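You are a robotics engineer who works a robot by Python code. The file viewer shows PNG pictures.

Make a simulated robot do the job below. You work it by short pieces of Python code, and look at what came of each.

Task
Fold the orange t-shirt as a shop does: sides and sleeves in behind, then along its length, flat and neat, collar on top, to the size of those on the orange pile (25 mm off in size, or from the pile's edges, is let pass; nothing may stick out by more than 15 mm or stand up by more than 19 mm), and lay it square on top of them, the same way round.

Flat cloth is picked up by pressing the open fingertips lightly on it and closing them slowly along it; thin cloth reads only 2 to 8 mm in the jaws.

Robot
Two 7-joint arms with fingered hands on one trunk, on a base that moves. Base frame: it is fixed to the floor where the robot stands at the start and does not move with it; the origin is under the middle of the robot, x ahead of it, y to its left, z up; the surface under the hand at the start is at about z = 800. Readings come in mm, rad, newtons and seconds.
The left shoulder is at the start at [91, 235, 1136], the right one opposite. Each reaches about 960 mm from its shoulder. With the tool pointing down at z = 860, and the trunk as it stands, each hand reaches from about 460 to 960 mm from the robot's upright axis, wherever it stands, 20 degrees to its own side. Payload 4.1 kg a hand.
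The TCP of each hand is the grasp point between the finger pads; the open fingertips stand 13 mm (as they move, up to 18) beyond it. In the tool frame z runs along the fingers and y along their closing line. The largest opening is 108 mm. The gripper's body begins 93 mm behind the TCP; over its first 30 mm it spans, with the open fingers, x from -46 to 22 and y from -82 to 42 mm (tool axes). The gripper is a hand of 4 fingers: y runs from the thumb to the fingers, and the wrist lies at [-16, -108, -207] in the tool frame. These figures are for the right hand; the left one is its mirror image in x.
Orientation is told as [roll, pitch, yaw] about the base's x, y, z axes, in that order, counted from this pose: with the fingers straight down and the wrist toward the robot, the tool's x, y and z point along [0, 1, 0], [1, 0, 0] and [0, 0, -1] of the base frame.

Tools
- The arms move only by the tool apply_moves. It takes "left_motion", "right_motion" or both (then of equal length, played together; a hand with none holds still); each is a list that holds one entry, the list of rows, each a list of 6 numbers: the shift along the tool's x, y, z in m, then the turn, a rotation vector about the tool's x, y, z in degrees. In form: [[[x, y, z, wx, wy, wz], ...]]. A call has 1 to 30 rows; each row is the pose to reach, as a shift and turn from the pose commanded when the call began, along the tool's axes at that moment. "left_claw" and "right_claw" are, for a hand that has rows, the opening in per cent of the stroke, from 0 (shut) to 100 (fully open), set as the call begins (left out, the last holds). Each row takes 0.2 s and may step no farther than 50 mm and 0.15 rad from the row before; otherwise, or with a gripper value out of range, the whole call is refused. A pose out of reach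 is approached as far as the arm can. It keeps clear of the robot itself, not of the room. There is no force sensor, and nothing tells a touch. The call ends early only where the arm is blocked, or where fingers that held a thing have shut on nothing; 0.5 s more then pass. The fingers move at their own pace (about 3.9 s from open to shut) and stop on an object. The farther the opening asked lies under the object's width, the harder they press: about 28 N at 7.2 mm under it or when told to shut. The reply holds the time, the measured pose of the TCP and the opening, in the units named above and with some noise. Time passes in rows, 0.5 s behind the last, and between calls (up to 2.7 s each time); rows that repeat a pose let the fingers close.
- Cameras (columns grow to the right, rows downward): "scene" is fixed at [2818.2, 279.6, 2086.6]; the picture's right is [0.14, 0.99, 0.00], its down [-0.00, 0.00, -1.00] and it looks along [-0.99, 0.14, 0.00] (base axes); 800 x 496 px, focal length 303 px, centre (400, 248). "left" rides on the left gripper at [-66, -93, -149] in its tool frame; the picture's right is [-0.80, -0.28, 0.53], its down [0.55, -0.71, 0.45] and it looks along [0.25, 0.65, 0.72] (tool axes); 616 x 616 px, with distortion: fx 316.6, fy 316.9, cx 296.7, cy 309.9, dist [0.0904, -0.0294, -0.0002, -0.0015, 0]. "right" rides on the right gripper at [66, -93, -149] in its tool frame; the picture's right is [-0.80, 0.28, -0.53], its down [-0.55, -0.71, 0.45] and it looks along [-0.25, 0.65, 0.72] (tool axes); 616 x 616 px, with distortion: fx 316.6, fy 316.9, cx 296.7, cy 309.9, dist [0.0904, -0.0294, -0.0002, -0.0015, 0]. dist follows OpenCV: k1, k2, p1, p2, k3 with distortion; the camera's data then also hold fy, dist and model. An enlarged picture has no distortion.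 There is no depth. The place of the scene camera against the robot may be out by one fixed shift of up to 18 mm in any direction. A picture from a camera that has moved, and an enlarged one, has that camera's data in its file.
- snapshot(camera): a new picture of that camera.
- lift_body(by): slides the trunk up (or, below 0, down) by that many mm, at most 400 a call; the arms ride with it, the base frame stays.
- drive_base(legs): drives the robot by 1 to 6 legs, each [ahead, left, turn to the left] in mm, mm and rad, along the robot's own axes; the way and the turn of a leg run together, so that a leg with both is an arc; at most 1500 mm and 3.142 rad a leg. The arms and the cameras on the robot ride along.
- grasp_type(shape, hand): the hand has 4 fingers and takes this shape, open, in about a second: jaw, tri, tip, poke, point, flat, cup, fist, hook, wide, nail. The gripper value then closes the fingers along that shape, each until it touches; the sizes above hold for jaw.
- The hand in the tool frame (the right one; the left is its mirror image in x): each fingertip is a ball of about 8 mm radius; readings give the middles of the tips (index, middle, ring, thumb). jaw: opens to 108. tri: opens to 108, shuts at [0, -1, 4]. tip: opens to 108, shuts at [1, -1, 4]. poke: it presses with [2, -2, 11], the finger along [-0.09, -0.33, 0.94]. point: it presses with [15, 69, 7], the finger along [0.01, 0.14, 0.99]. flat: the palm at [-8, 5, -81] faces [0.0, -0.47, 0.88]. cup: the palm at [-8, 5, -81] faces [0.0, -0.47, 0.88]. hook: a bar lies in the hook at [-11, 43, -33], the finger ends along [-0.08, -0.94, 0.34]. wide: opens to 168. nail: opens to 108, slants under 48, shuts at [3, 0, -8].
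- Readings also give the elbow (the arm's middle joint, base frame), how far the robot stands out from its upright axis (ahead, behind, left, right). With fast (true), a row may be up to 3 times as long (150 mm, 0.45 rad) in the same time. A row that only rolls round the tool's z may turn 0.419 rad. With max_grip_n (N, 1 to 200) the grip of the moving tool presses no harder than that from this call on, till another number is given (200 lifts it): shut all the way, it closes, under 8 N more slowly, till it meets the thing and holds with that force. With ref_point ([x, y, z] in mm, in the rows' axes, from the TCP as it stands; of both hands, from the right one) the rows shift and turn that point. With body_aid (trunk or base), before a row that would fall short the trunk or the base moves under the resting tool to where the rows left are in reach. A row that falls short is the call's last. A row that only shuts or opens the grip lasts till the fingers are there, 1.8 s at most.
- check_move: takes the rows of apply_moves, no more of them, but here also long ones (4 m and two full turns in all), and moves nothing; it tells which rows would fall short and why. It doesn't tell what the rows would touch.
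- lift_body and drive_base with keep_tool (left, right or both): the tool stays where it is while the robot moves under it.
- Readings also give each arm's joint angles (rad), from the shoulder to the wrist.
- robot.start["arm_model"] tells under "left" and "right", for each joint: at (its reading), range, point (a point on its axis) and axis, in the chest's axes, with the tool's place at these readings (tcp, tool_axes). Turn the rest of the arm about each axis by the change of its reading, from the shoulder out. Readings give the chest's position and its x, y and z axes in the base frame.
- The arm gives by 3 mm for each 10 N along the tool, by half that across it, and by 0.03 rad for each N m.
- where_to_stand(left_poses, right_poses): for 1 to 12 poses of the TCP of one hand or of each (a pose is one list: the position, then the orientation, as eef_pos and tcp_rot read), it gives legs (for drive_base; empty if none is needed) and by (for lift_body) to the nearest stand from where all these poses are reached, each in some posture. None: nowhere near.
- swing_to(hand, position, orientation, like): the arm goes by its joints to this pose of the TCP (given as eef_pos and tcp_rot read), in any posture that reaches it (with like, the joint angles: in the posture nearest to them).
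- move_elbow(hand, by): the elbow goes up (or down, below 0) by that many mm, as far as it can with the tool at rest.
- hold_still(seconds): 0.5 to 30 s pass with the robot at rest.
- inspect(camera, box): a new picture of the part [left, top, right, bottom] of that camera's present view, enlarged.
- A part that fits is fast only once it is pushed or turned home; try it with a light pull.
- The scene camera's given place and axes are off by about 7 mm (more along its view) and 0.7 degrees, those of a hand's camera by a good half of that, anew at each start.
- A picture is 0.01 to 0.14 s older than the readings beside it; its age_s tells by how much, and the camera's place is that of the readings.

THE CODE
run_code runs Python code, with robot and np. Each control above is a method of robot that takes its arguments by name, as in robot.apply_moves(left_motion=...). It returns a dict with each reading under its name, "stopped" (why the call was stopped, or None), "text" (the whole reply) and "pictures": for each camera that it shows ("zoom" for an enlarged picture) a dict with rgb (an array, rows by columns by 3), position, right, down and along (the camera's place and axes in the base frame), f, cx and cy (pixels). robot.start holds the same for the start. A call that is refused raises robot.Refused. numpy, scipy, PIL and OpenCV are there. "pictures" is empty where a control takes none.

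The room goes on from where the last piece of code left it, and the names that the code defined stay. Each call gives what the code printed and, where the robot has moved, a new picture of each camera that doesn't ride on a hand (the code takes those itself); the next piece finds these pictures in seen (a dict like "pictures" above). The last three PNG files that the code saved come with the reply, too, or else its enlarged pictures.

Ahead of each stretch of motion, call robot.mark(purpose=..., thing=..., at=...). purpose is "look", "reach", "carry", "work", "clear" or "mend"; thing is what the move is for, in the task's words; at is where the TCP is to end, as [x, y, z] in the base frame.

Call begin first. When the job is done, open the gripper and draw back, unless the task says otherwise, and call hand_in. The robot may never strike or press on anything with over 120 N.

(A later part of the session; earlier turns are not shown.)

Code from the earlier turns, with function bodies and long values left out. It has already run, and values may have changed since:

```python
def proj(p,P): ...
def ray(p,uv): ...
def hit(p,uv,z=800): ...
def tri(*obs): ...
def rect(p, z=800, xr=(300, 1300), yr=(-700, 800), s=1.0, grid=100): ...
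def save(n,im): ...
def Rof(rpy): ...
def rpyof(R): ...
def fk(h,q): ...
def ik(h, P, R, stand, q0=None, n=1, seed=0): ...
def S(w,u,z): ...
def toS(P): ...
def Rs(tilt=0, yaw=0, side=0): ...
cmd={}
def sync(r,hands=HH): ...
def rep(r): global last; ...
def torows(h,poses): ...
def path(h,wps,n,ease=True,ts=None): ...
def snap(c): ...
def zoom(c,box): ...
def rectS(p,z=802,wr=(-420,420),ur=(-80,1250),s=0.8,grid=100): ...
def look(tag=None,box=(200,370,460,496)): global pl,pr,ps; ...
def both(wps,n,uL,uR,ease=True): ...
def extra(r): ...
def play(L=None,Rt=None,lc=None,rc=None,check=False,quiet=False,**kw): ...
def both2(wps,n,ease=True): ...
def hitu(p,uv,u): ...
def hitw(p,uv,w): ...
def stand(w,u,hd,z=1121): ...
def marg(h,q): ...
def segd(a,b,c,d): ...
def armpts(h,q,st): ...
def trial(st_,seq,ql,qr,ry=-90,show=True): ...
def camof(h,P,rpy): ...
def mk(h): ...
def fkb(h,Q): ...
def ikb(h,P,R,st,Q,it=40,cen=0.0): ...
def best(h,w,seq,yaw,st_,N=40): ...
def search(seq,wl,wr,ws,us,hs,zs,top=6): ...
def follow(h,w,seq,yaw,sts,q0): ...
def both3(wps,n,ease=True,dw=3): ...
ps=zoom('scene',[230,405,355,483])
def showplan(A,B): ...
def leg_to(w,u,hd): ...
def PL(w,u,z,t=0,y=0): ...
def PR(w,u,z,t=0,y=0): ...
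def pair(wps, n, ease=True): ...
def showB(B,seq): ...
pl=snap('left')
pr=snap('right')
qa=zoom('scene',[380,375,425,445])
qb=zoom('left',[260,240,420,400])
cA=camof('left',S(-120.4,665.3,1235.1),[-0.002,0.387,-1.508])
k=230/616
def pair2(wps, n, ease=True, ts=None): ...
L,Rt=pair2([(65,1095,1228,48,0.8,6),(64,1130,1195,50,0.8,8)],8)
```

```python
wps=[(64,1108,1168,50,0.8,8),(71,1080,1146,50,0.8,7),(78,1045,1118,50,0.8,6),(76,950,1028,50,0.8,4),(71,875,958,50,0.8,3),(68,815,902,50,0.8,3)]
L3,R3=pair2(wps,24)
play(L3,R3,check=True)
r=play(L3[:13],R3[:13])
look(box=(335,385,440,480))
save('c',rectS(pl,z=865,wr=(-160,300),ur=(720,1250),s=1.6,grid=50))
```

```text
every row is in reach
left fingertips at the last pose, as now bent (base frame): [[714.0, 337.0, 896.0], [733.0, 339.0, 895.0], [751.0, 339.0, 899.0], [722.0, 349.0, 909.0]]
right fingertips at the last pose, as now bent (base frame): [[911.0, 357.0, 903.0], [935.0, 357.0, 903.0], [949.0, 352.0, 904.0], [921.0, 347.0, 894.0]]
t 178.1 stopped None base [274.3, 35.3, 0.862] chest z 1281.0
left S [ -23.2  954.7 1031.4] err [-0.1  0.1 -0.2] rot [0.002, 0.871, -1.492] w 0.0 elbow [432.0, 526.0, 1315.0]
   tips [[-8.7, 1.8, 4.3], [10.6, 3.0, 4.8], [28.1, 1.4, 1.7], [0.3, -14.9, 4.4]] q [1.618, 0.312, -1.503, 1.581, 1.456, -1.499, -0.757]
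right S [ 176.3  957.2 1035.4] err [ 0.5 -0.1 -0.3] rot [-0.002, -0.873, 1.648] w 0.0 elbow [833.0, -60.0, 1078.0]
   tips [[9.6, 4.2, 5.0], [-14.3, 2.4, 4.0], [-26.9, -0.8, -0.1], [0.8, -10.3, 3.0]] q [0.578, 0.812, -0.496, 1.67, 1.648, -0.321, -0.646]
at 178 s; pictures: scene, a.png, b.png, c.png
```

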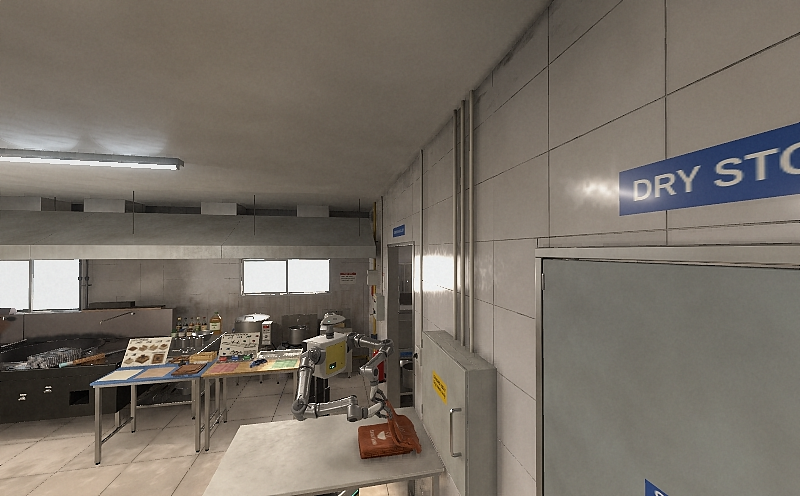

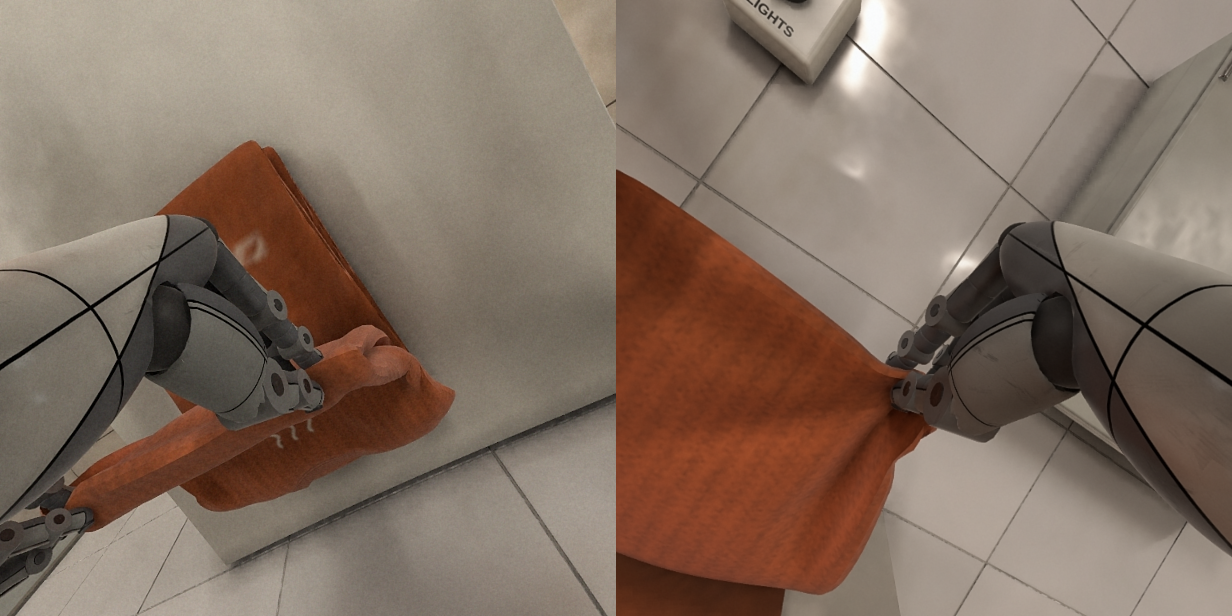

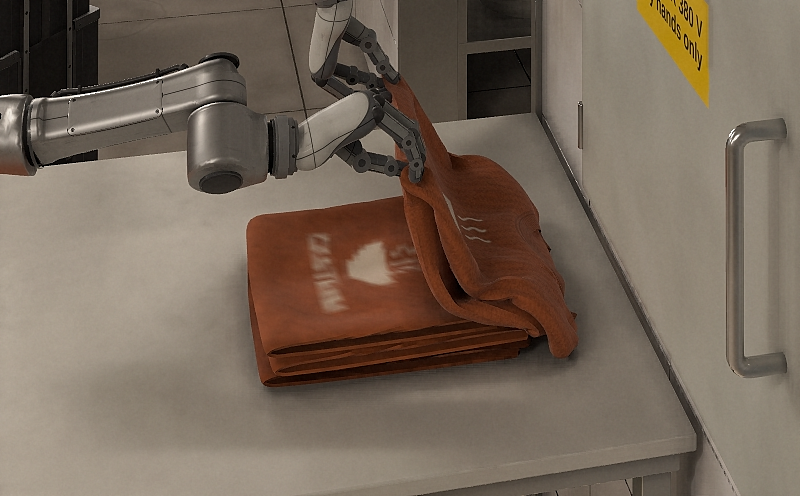

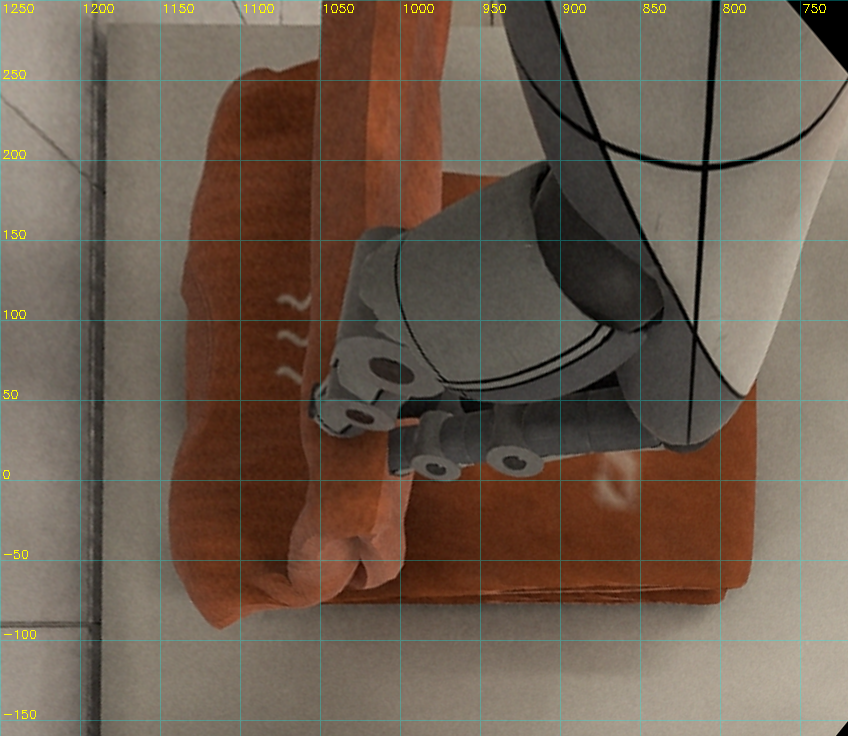

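```python
r=play(L3[13:],R3[13:])
look(box=(335,400,440,480))
save('c',rectS(pl,z=875,wr=(-160,300),ur=(720,1250),s=1.6,grid=50))
```

```text
t 181.0 stopped None base [274.3, 35.3, 0.862] chest z 1282.6
left S [-31.7 814.1 900.2] err [-0.2  0.5 -0.3] rot [0.0, 0.871, -1.492] w 0.0 elbow [482.0, 448.0, 1225.0]
   tips [[-8.7, 1.8, 4.3], [10.6, 3.0, 4.8], [27.4, 1.6, 0.3], [0.3, -14.9, 4.4]] q [1.471, 0.012, -1.635, 1.51, 1.285, -1.431, -0.51]
right S [167.2 816.2 904. ] err [-0.3 -0.2  0.5] rot [-0.002, -0.873, 1.648] w 0.0 elbow [747.0, -151.0, 997.0]
   tips [[9.6, 4.2, 5.0], [-14.3, 2.4, 4.0], [-26.9, -0.8, -0.1], [0.8, -10.3, 3.0]] q [0.175, 0.696, -0.119, 1.634, 2.005, -0.627, -1.265]
at 182 s; pictures: scene, a.png, b.png, c.png
```

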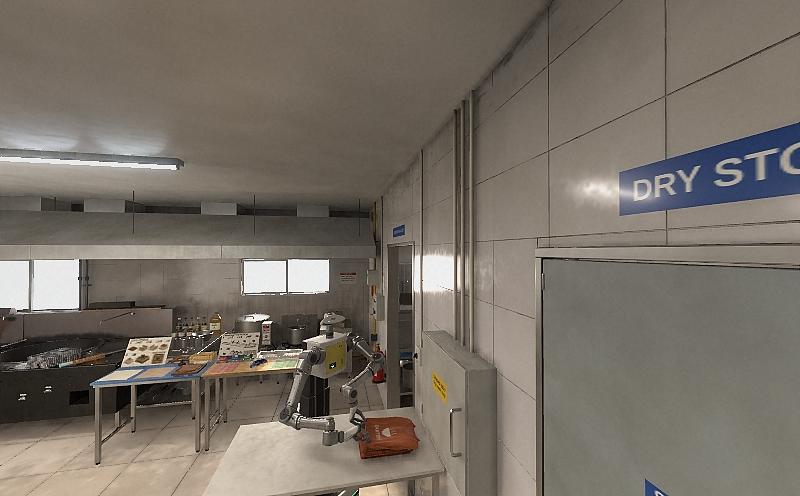

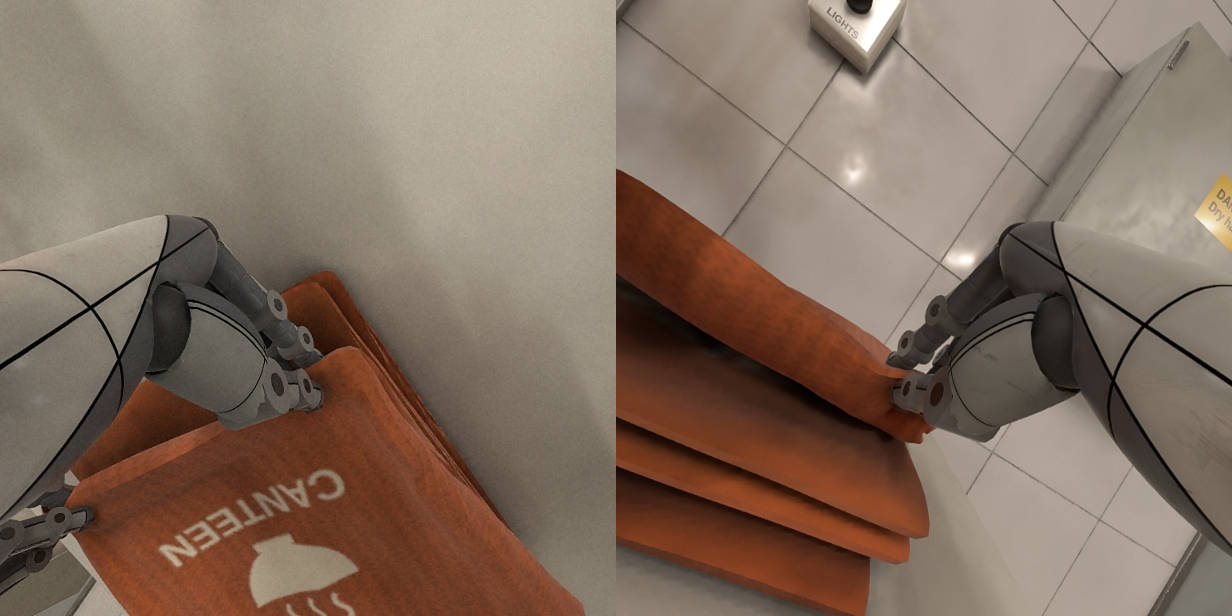

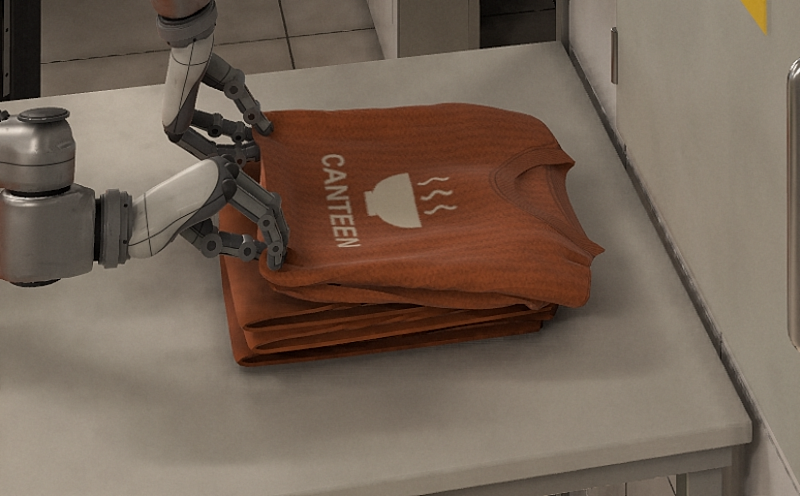

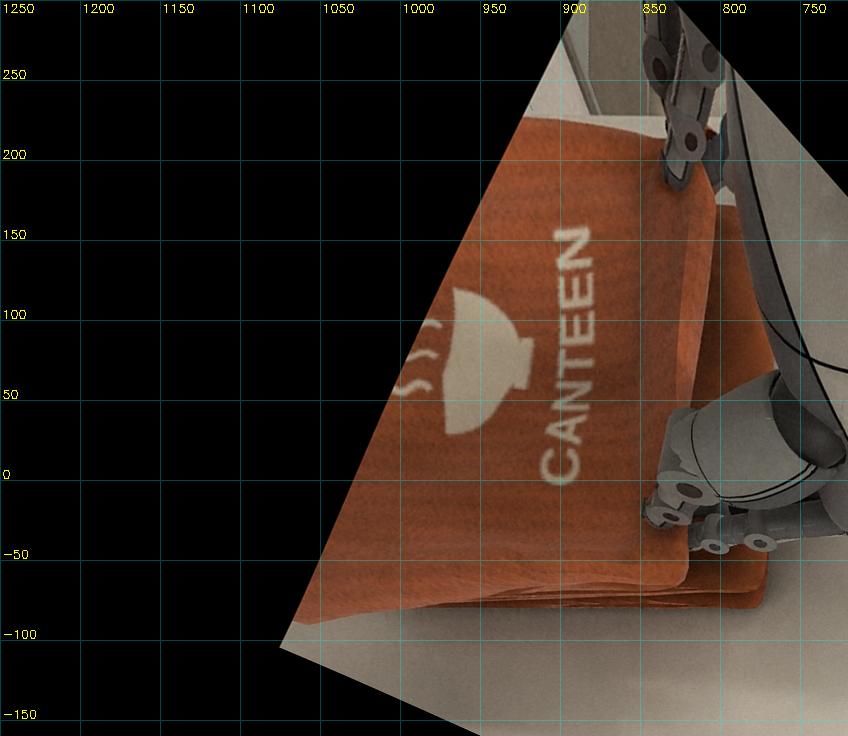

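```python
qs=zoom('scene',[355,410,425,462]);save('a',qs['rgb'])
for n,a,b in [('bowl near',(358,570),(408,172)),('bowl far',(257,606),(421,227)),('N far low',(161,546),(357,248)),('C near',(339,477),(324,157))]:
    X,e=tri((pl,a),(ps,b));print(n,toS(X),e)
for n,uv in dict(tipn=(575,163),tipf=(605,251),cornf=(588,303),cornn=(547,123)).items(): print(n,[toS(hit(ps,uv,zz)) for zz in (855,870,885)])
save('b',rectS(qs,z=870,wr=(-160,320),ur=(720,1250),s=1.6,grid=50))
save('c',zoom('left',[330,330,616,616])['rgb'])
```

```text
bowl near [ 27.6 969.7 878.1] [1.2, 1.2]
bowl far [120.9 967.4 874.8] [1.2, 1.2]
N far low [153.1 889.2 878.8] [8.3, 8.3]
C near [ -8.6 886.  887.5] [3.8, 3.8]
tipn [array([   8.6, 1163.7,  855. ]), array([  33.5, 1157.1,  870. ]), array([  58.5, 1150.6,  885. ])]
tipf [array([ 166.6, 1154.3,  855. ]), array([ 189.6, 1147.9,  870. ]), array([ 212.6, 1141.4,  885. ])]
cornf [array([ 242.3, 1115.6,  855. ]), array([ 264.4, 1109.6,  870. ]), array([ 286.5, 1103.6,  885. ])]
cornn [array([ -75.3, 1152.1,  855. ]), array([ -49.3, 1145.7,  870. ]), array([ -23.4, 1139.3,  885. ])]
at 186 s; pictures: a.png, b.png, c.png
```

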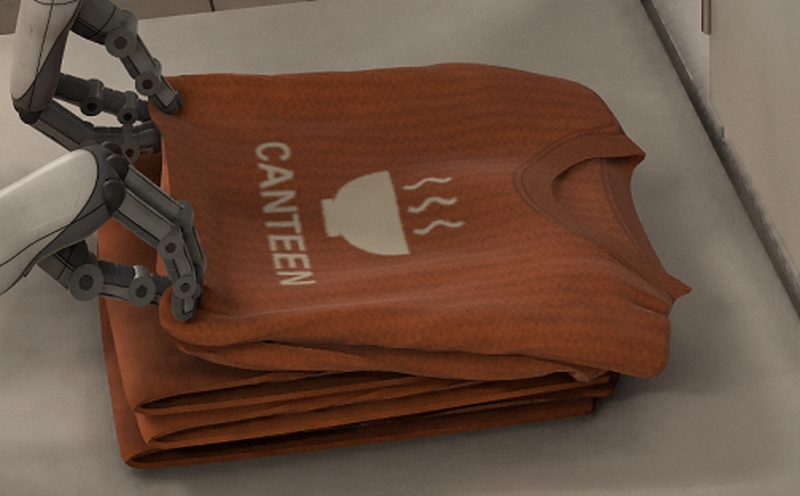

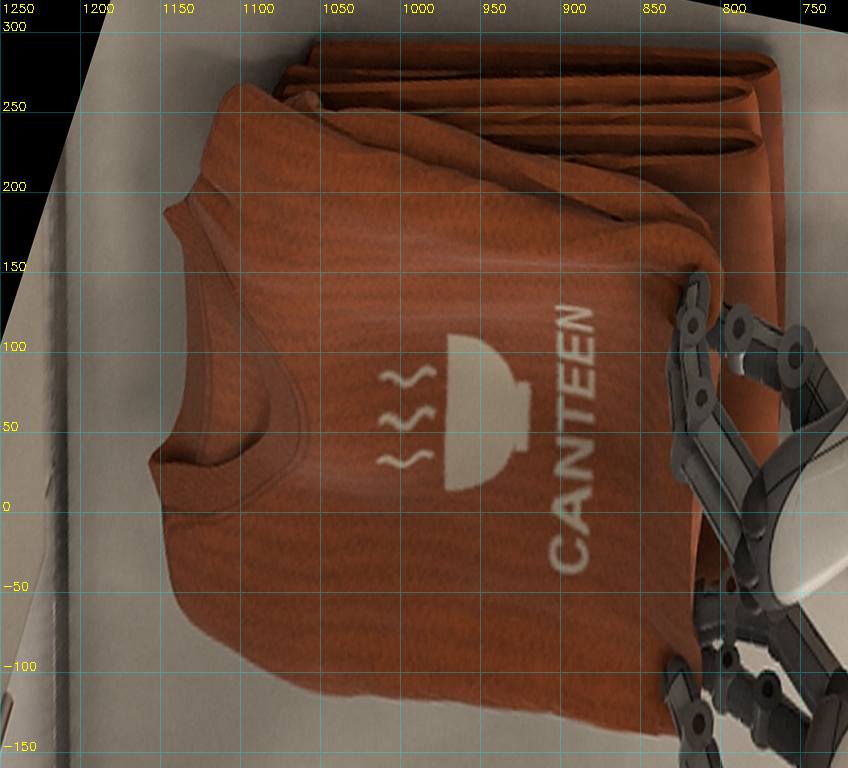

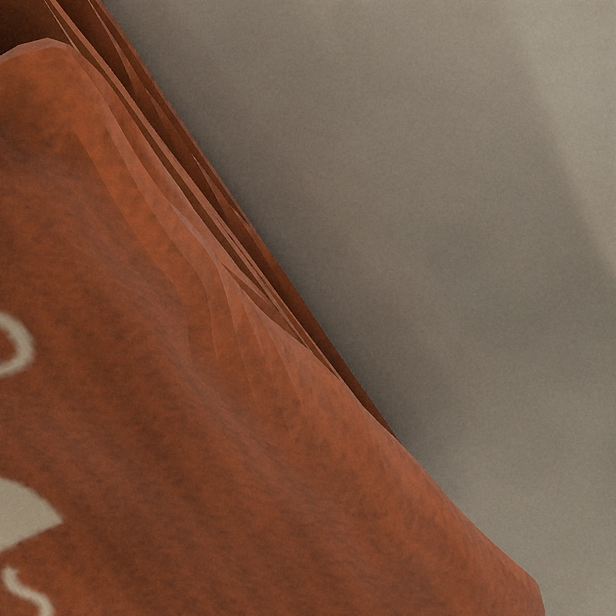

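```python
robot.mark(purpose='mend',thing='orange t-shirt, lift it off the pile to lay it again',at=[float(v) for v in S(166,985,1245)])
L,Rt=pair2([(68,830,965,47,0.8,4),(68,868,1045,42,0.8,5),(67,925,1130,34,0.8,6),(66,975,1205,26,0.8,6),(66,985,1245,22,0.8,5)],18)
play(L,Rt,check=True)
r=play(L,Rt)
robot.hold_still(seconds=1.0)
look(box=(340,360,440,466))
save('c',zoom('left',[230,300,460,530])['rgb'])
```

```text
every row is in reach
left fingertips at the last pose, as now bent (base frame): [[701.0, 505.0, 1238.0], [720.0, 506.0, 1237.0], [737.0, 507.0, 1241.0], [709.0, 521.0, 1244.0]]
right fingertips at the last pose, as now bent (base frame): [[898.0, 526.0, 1245.0], [922.0, 525.0, 1245.0], [935.0, 522.0, 1248.0], [908.0, 513.0, 1241.0]]
t 190.8 stopped None base [274.3, 35.3, 0.862] chest z 1282.2
left S [ -32.9  983.7 1242.6] err [0.6 0.1 0.1] rot [0.002, 0.386, -1.494] w 0.0 elbow [386.0, 552.0, 1394.0]
   tips [[-8.7, 1.8, 4.3], [7.4, 3.2, 6.6], [28.2, 1.3, 0.5], [0.3, -14.9, 4.4]] q [1.735, 0.49, -1.051, 1.319, 1.953, -1.738, -1.072]
right S [ 165.7  986.9 1247.6] err [0.1 0.5 0.1] rot [0.003, -0.386, 1.644] w 0.0 elbow [887.0, 29.0, 1264.0]
   tips [[9.6, 4.2, 5.0], [-14.3, 2.4, 4.0], [-26.9, -0.8, -0.1], [0.8, -10.3, 3.0]] q [1.18, 0.941, -0.677, 1.649, 1.382, -0.963, 0.099]
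at 192 s; pictures: scene, a.png, b.png, c.png
```

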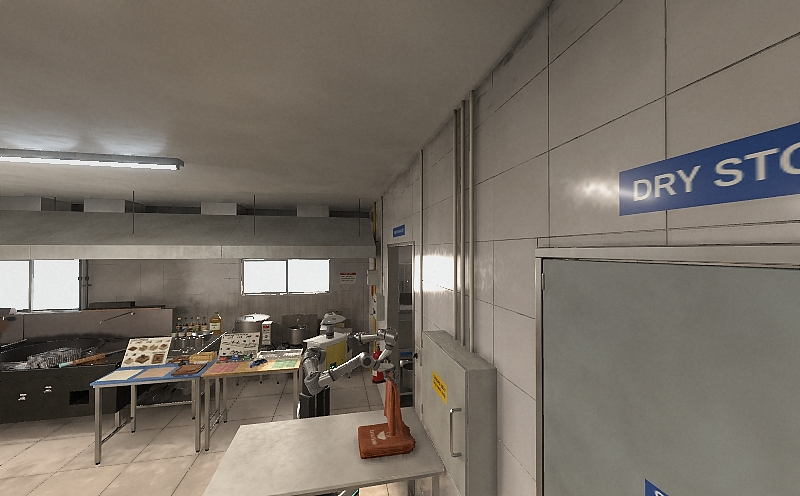

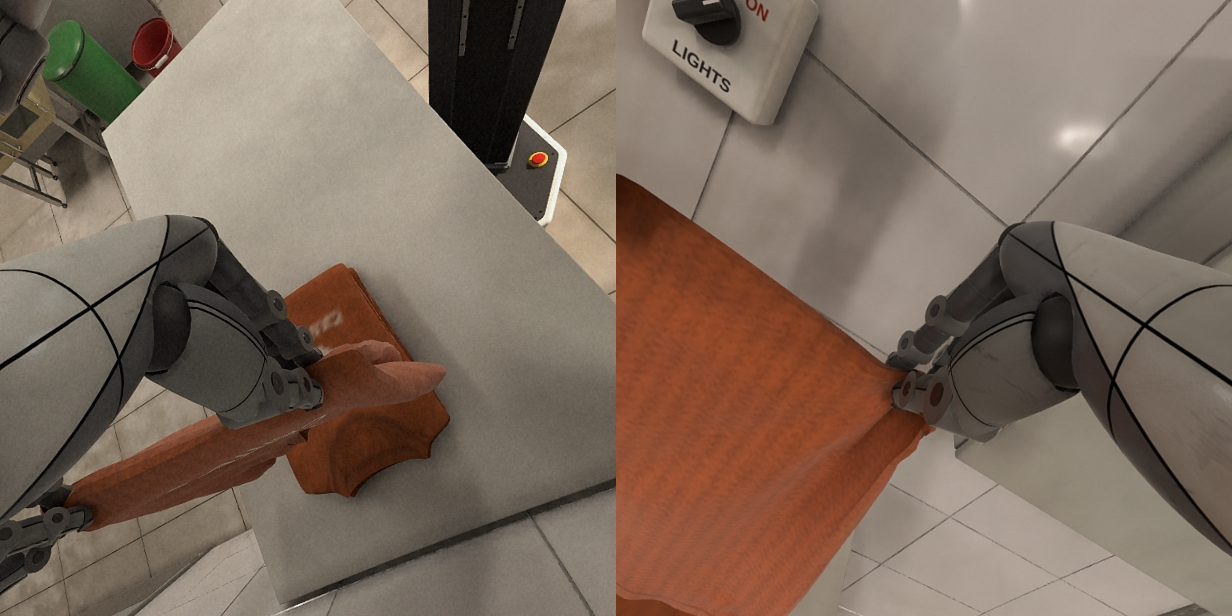

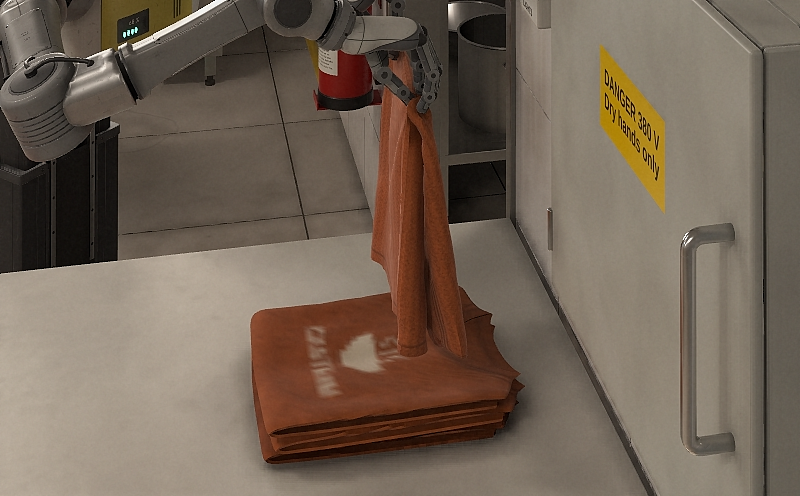

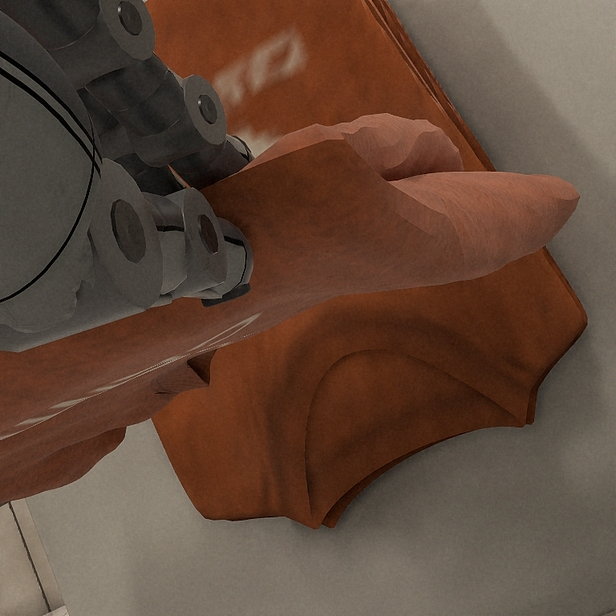

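```python
mid=toS((cmd['left'][0]+cmd['right'][0])/2)
for n,uv,zz in [('chest near',(579,197),935),('hem near',(462,165),940),('tip a',(208,383),902),('far corner',(124,432),937),('far2',(60,482),990)]:
    px=(230+uv[0]*k,300+uv[1]*k);print(n,toS(hit(pl,px,zz))-np.array([mid[0],mid[1],0]))
for n,uv,ws in [('hem far corner',(412,356),(185,200,215)),('chest far corner',(463,357),(185,200,215,230))]:
    print(n,[hitw(ps,uv,w) for w in ws])
save('a',zoom('scene',[372,380,417,445])['rgb'])
save('b',rectS(pl,z=850,wr=(-160,300),ur=(720,1250),s=1.6,grid=50))
```

```text
chest near [-171.7   45.5  935. ]
hem near [-132.7    6.4  940. ]
tip a [ 67.7  42.6 902. ]
far corner [112.4  42.9 937. ]
far2 [127.2  47.2 990. ]
hem far corner [array([185. , 967.7, 917.7]), array([200. , 964.9, 927.1]), array([215. , 962.2, 936.5])]
chest far corner [array([ 185. , 1037.5,  907.6]), array([ 200. , 1034.2,  917.1]), array([ 215. , 1030.9,  926.5]), array([ 230. , 1027.6,  936. ])]
at 192 s; pictures: a.png, b.png
```

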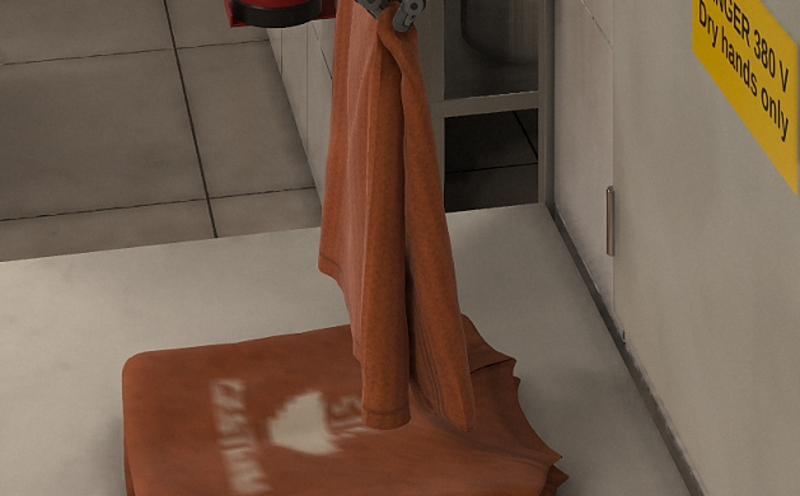

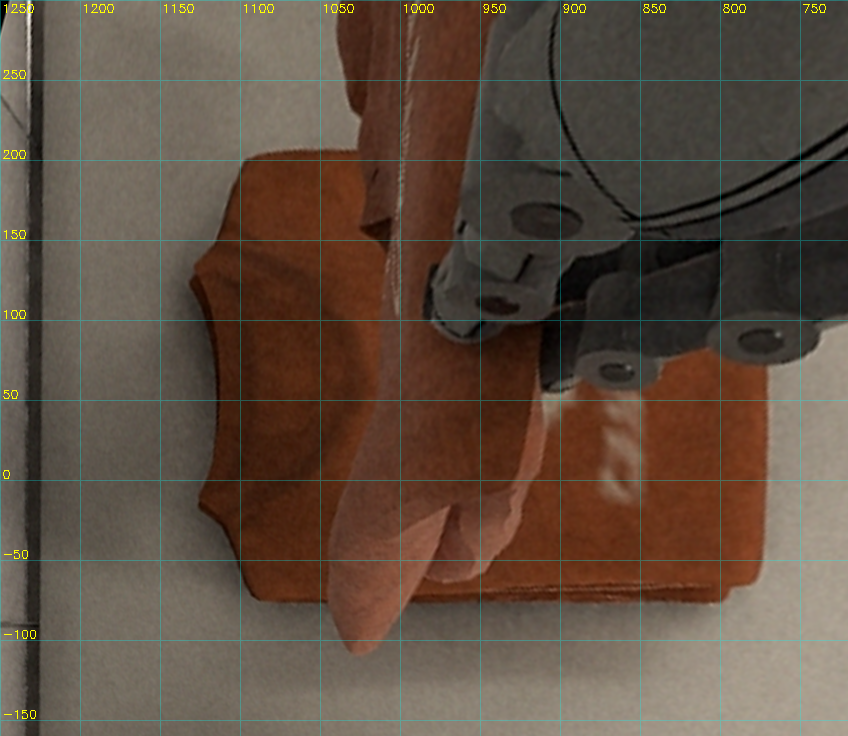

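```python
pl=snap('left');pr=snap('right');ps=snap('scene')
from PIL import Image
Image.fromarray(np.hstack([pl['rgb'],pr['rgb']])).save('a.png')
Image.fromarray(ps['rgb']).resize((1600,992),Image.LANCZOS).save('b.png')
```

```text
at 192 s; pictures: a.png, b.png
```

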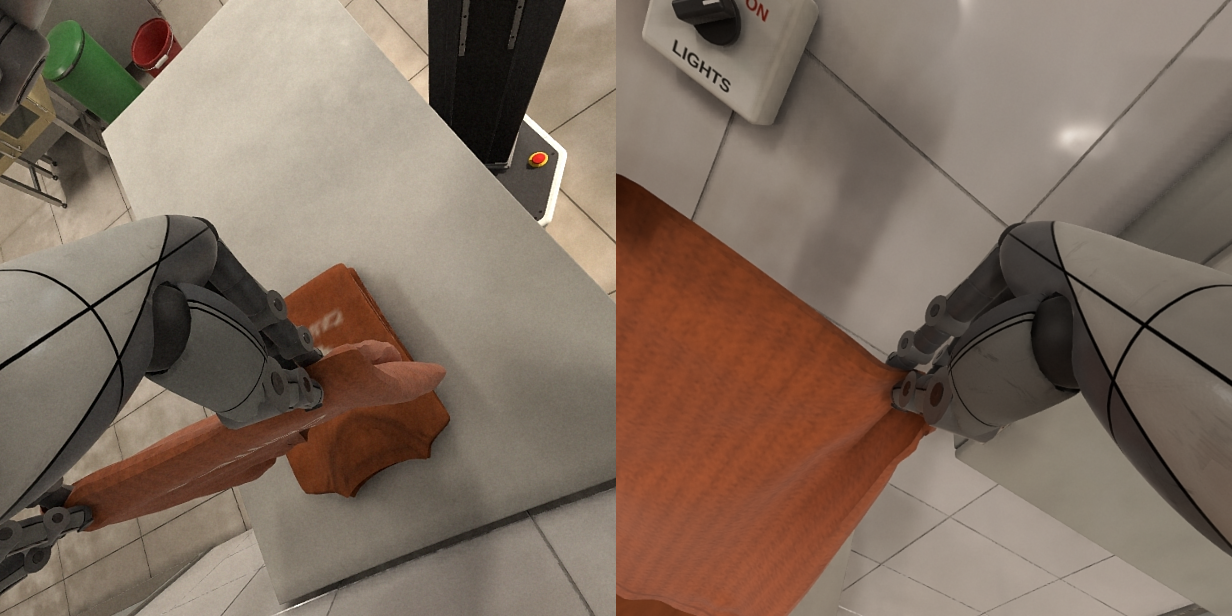

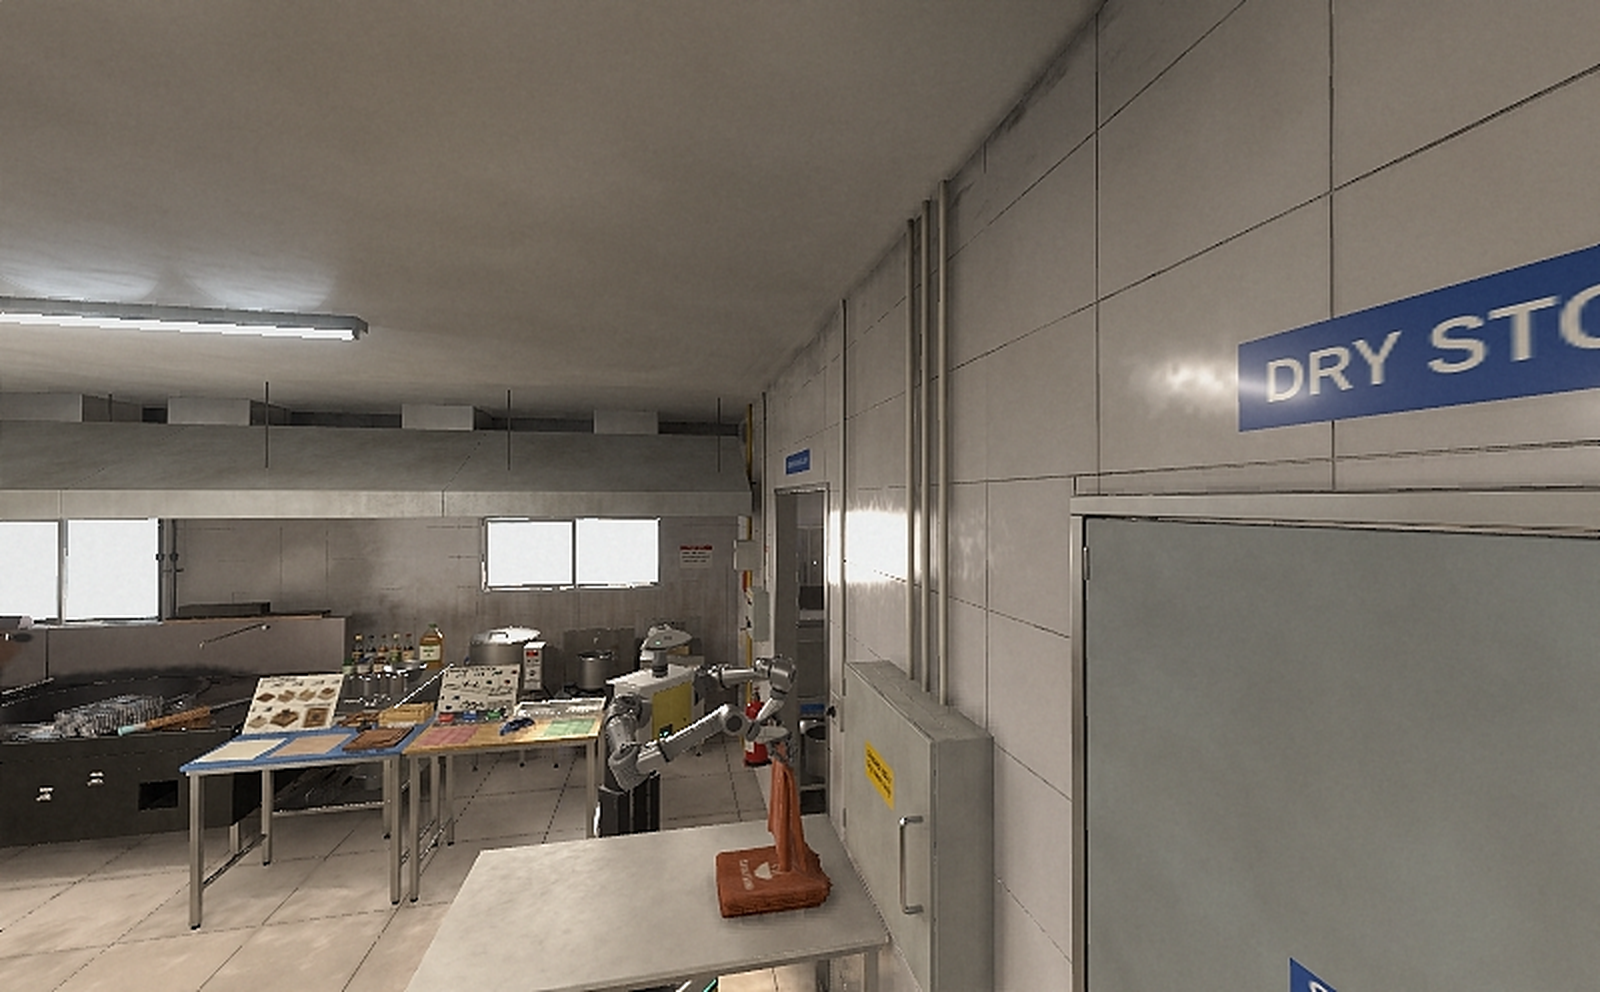

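```python
z1=zoom('scene',[345,355,435,465]);z2=zoom('left',[230,300,470,540]);z3=zoom('right',[0,300,316,616])
save('a',z1['rgb']);save('b',z2['rgb']);save('c',z3['rgb'])
print(z1['rgb'].shape,z2['rgb'].shape)
```

```text
(496, 800, 3) (616, 616, 3)
at 192 s; pictures: a.png, b.png, c.png
```

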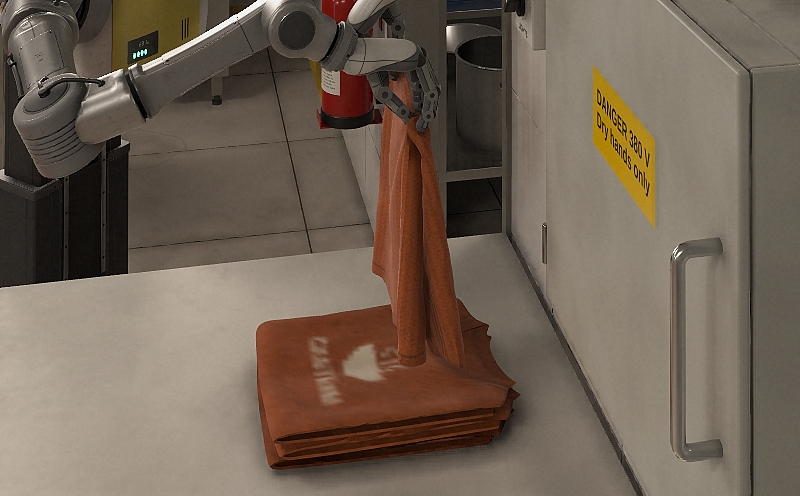

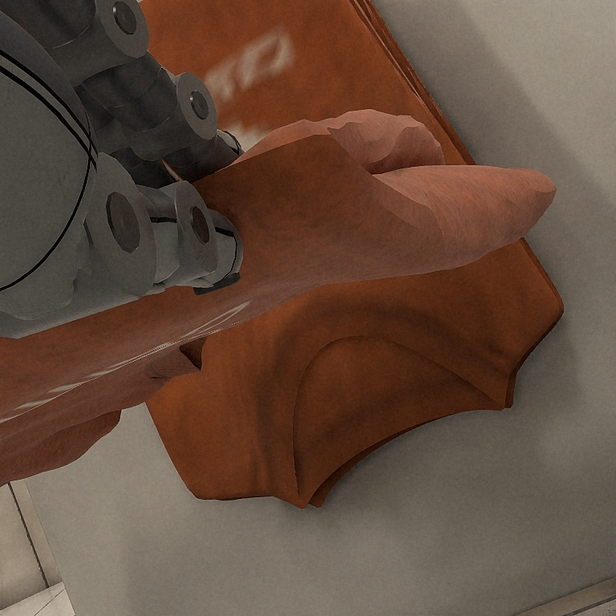

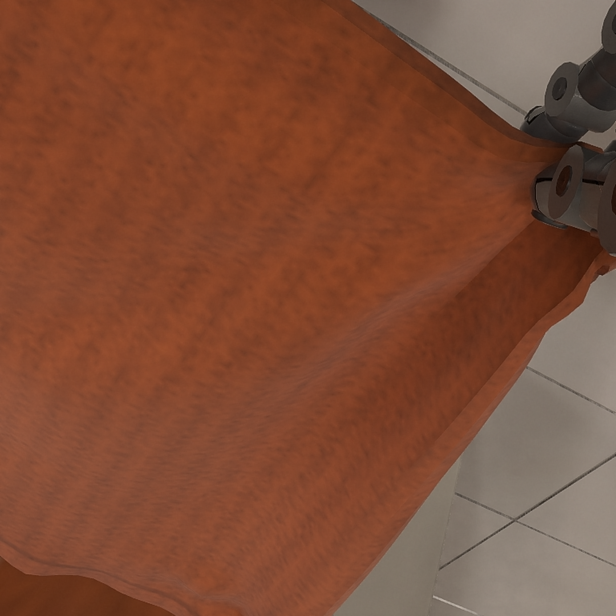

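```python
robot.mark(purpose='carry',thing='orange t-shirt onto the orange pile',at=[float(x) for x in S(-33,782,893)])
L,Rt=pair2([(68,1060,1225,40,0.5,6),(70,1098,1174,50,0.3,7)],8)
play(L,Rt,check=True)
r=play(L,Rt,quiet=True)
look(box=(345,355,435,465))
```

```text
every row is in reach
left fingertips at the last pose, as now bent (base frame): [[698.0, 621.0, 1166.0], [715.0, 623.0, 1164.0], [735.0, 622.0, 1169.0], [706.0, 632.0, 1179.0]]
right fingertips at the last pose, as now bent (base frame): [[895.0, 639.0, 1178.0], [919.0, 638.0, 1177.0], [933.0, 634.0, 1178.0], [905.0, 629.0, 1168.0]]
at 195 s; pictures: scene, a.png, b.png
```

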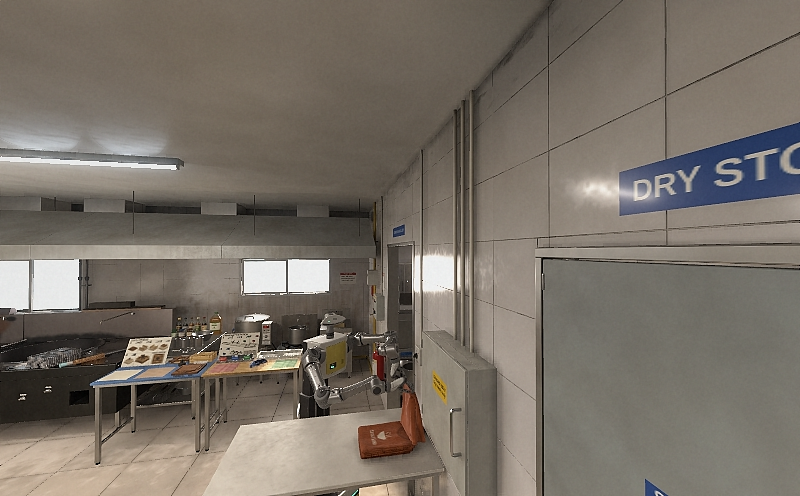

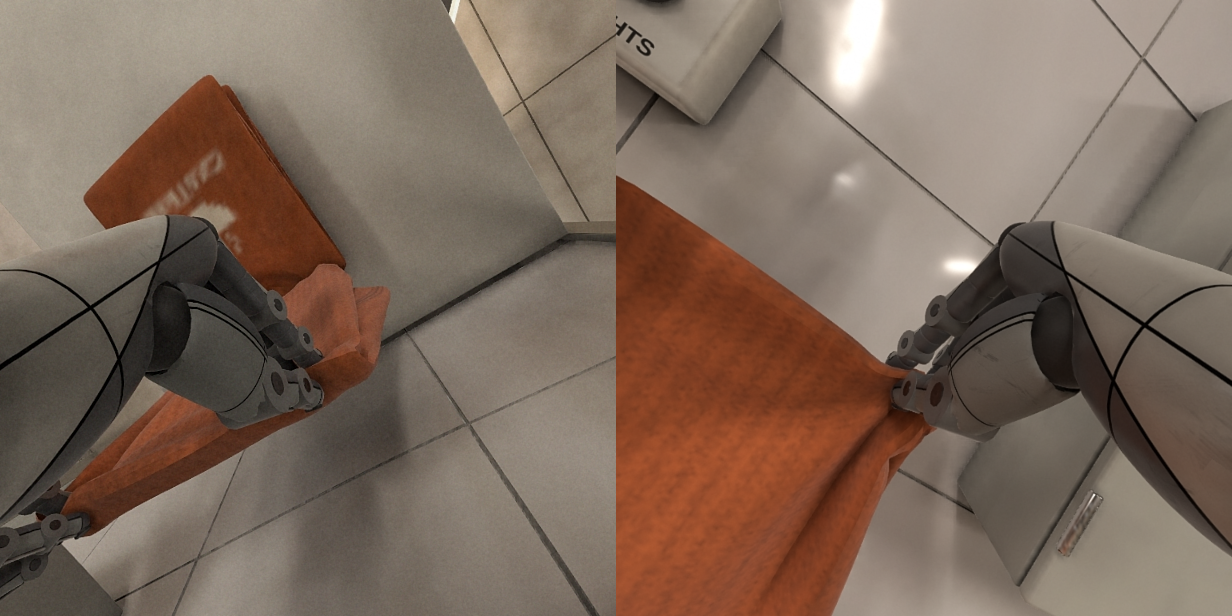

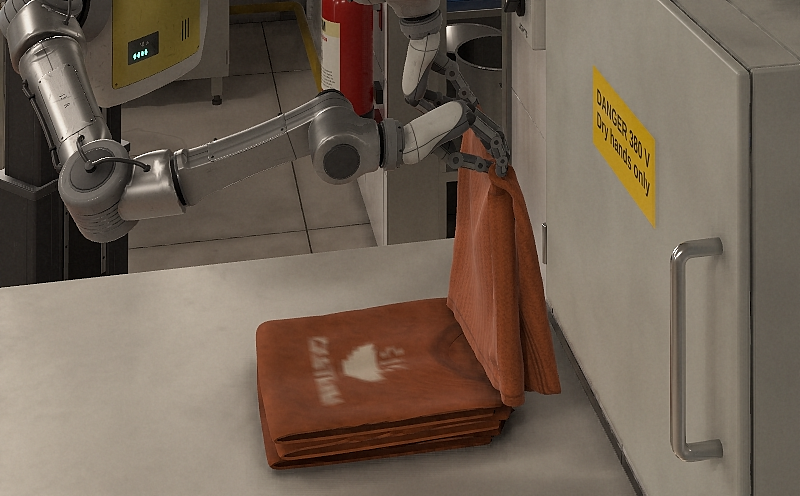

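```python
for nm,uv in [('hem near',(448,303)),('hem far',(512,405)),('chest far',(561,393)),('chest far2',(527,390))]:
    print(nm,[toS(hit(ps,uv,z)) for z in (850,860,870,880)])
for nm,uv in [('hem near a',(320,265)),('hem near b',(340,268)),('chest near',(389,290)),('pile near corner',(346,265)),('pile fold near',(210,75)),('pile fold far',(84,196))]:
    print(nm,[toS(hit(pl,uv,z)) for z in (850,860,870)])
z2=zoom('left',[250,220,420,390]);save('a',z2['rgb'])
z1=zoom('scene',[390,400,440,460]);save('b',z1['rgb'])
```

```text
hem near [array([ -70.1, 1073. ,  850. ]), array([ -52.9, 1069.4,  860. ]), array([ -35.7, 1065.8,  870. ]), array([ -18.5, 1062.2,  880. ])]
hem far [array([ 193.5, 1109.2,  850. ]), array([ 208.6, 1105.3,  860. ]), array([ 223.7, 1101.4,  870. ]), array([ 238.7, 1097.5,  880. ])]
chest far [array([ 182.1, 1184.1,  850. ]), array([ 197.3, 1179.6,  860. ]), array([ 212.4, 1175.1,  870. ]), array([ 227.6, 1170.5,  880. ])]
chest far2 [array([ 165.8, 1138.5,  850. ]), array([ 181. , 1134.4,  860. ]), array([ 196.3, 1130.2,  870. ]), array([ 211.6, 1126.1,  880. ])]
hem near a [array([ -42.6, 1072.3,  850. ]), array([ -43.7, 1071.6,  860. ]), array([ -44.7, 1071. ,  870. ])]
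hem near b [array([ -64.8, 1093.5,  850. ]), array([ -65.4, 1092.5,  860. ]), array([ -66. , 1091.4,  870. ])]
chest near [array([-105.9, 1163.4,  850. ]), array([-105.7, 1160.9,  860. ]), array([-105.4, 1158.5,  870. ])]
pile near corner [array([ -74.6, 1095. ,  850. ]), array([ -75. , 1093.9,  860. ]), array([ -75.4, 1092.8,  870. ])]
pile fold near [array([-65.3, 781.7, 850. ]), array([-65.9, 787.1, 860. ]), array([-66.5, 792.4, 870. ])]
pile fold far [array([194.2, 779.9, 850. ]), array([188.2, 785.2, 860. ]), array([182.3, 790.6, 870. ])]
at 195 s; pictures: a.png, b.png
```

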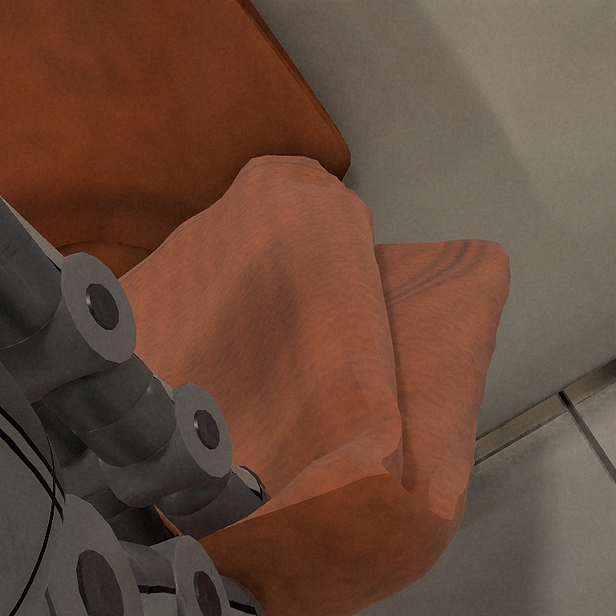

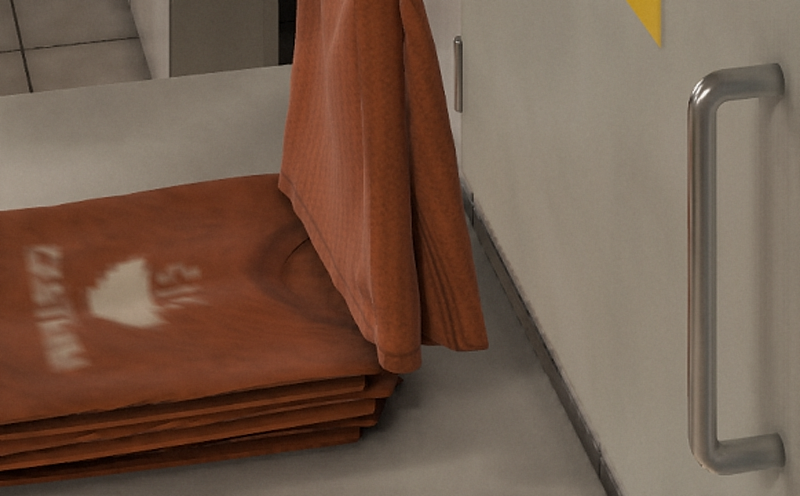

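```python
robot.mark(purpose='mend',thing='orange t-shirt, back to the table to fold its sides anew',at=[float(x) for x in S(12,355,832)])
L,Rt=pair2([(70,1094,1222,46,0.3,6),(68,1065,1244,37,0.3,5),(66,1020,1246,28,0.3,5)],7)
r=play(L,Rt,quiet=True)
r=robot.drive_base(legs=[leg_to(-620,190,46)]);extra(r);sync(r);rep(r)
L,Rt=pair2([(-75,662,1185,25,0,4),(-85,640,1140,25,0,3),(-87,600,1098,28,0,2),(-87,480,965,40,0,1),(-87,355,836,50,0,0)],22)
play(L,Rt,check=True)
look(box=(260,370,420,480))
```

```text
t 200.0 stopped None base [176.1, -325.5, 0.867] chest z 1282.2
left S [-158.4  670.4 1243.3] err [0. 0. 0.] rot [0.0, 0.487, -1.496] w 0.0 elbow [281.0, 193.0, 1400.0]
   tips [[-8.7, 1.8, 4.3], [8.1, 3.5, 5.9], [26.6, 0.8, 0.6], [0.3, -13.8, 3.6]] q [1.751, 0.501, -1.098, 1.293, 1.883, -1.761, -1.133]
right S [  40.2  672.8 1248.6] err [0. 0. 0.] rot [-0.002, -0.49, 1.641] w 0.0 elbow [780.0, -307.0, 1245.0]
   tips [[9.6, 4.2, 5.0], [-14.3, 2.4, 4.0], [-26.8, -2.3, -1.2], [0.8, -10.3, 3.0]] q [1.159, 0.869, -0.663, 1.609, 1.295, -0.866, 0.106]
every row is in reach
left fingertips at the last pose, as now bent (base frame): [[589.0, -130.0, 831.0], [606.0, -128.0, 829.0], [625.0, -130.0, 834.0], [597.0, -119.0, 844.0]]
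right fingertips at the last pose, as now bent (base frame): [[785.0, -114.0, 836.0], [809.0, -114.0, 835.0], [823.0, -120.0, 835.0], [795.0, -124.0, 826.0]]
at 201 s; pictures: scene, a.png, b.png
```

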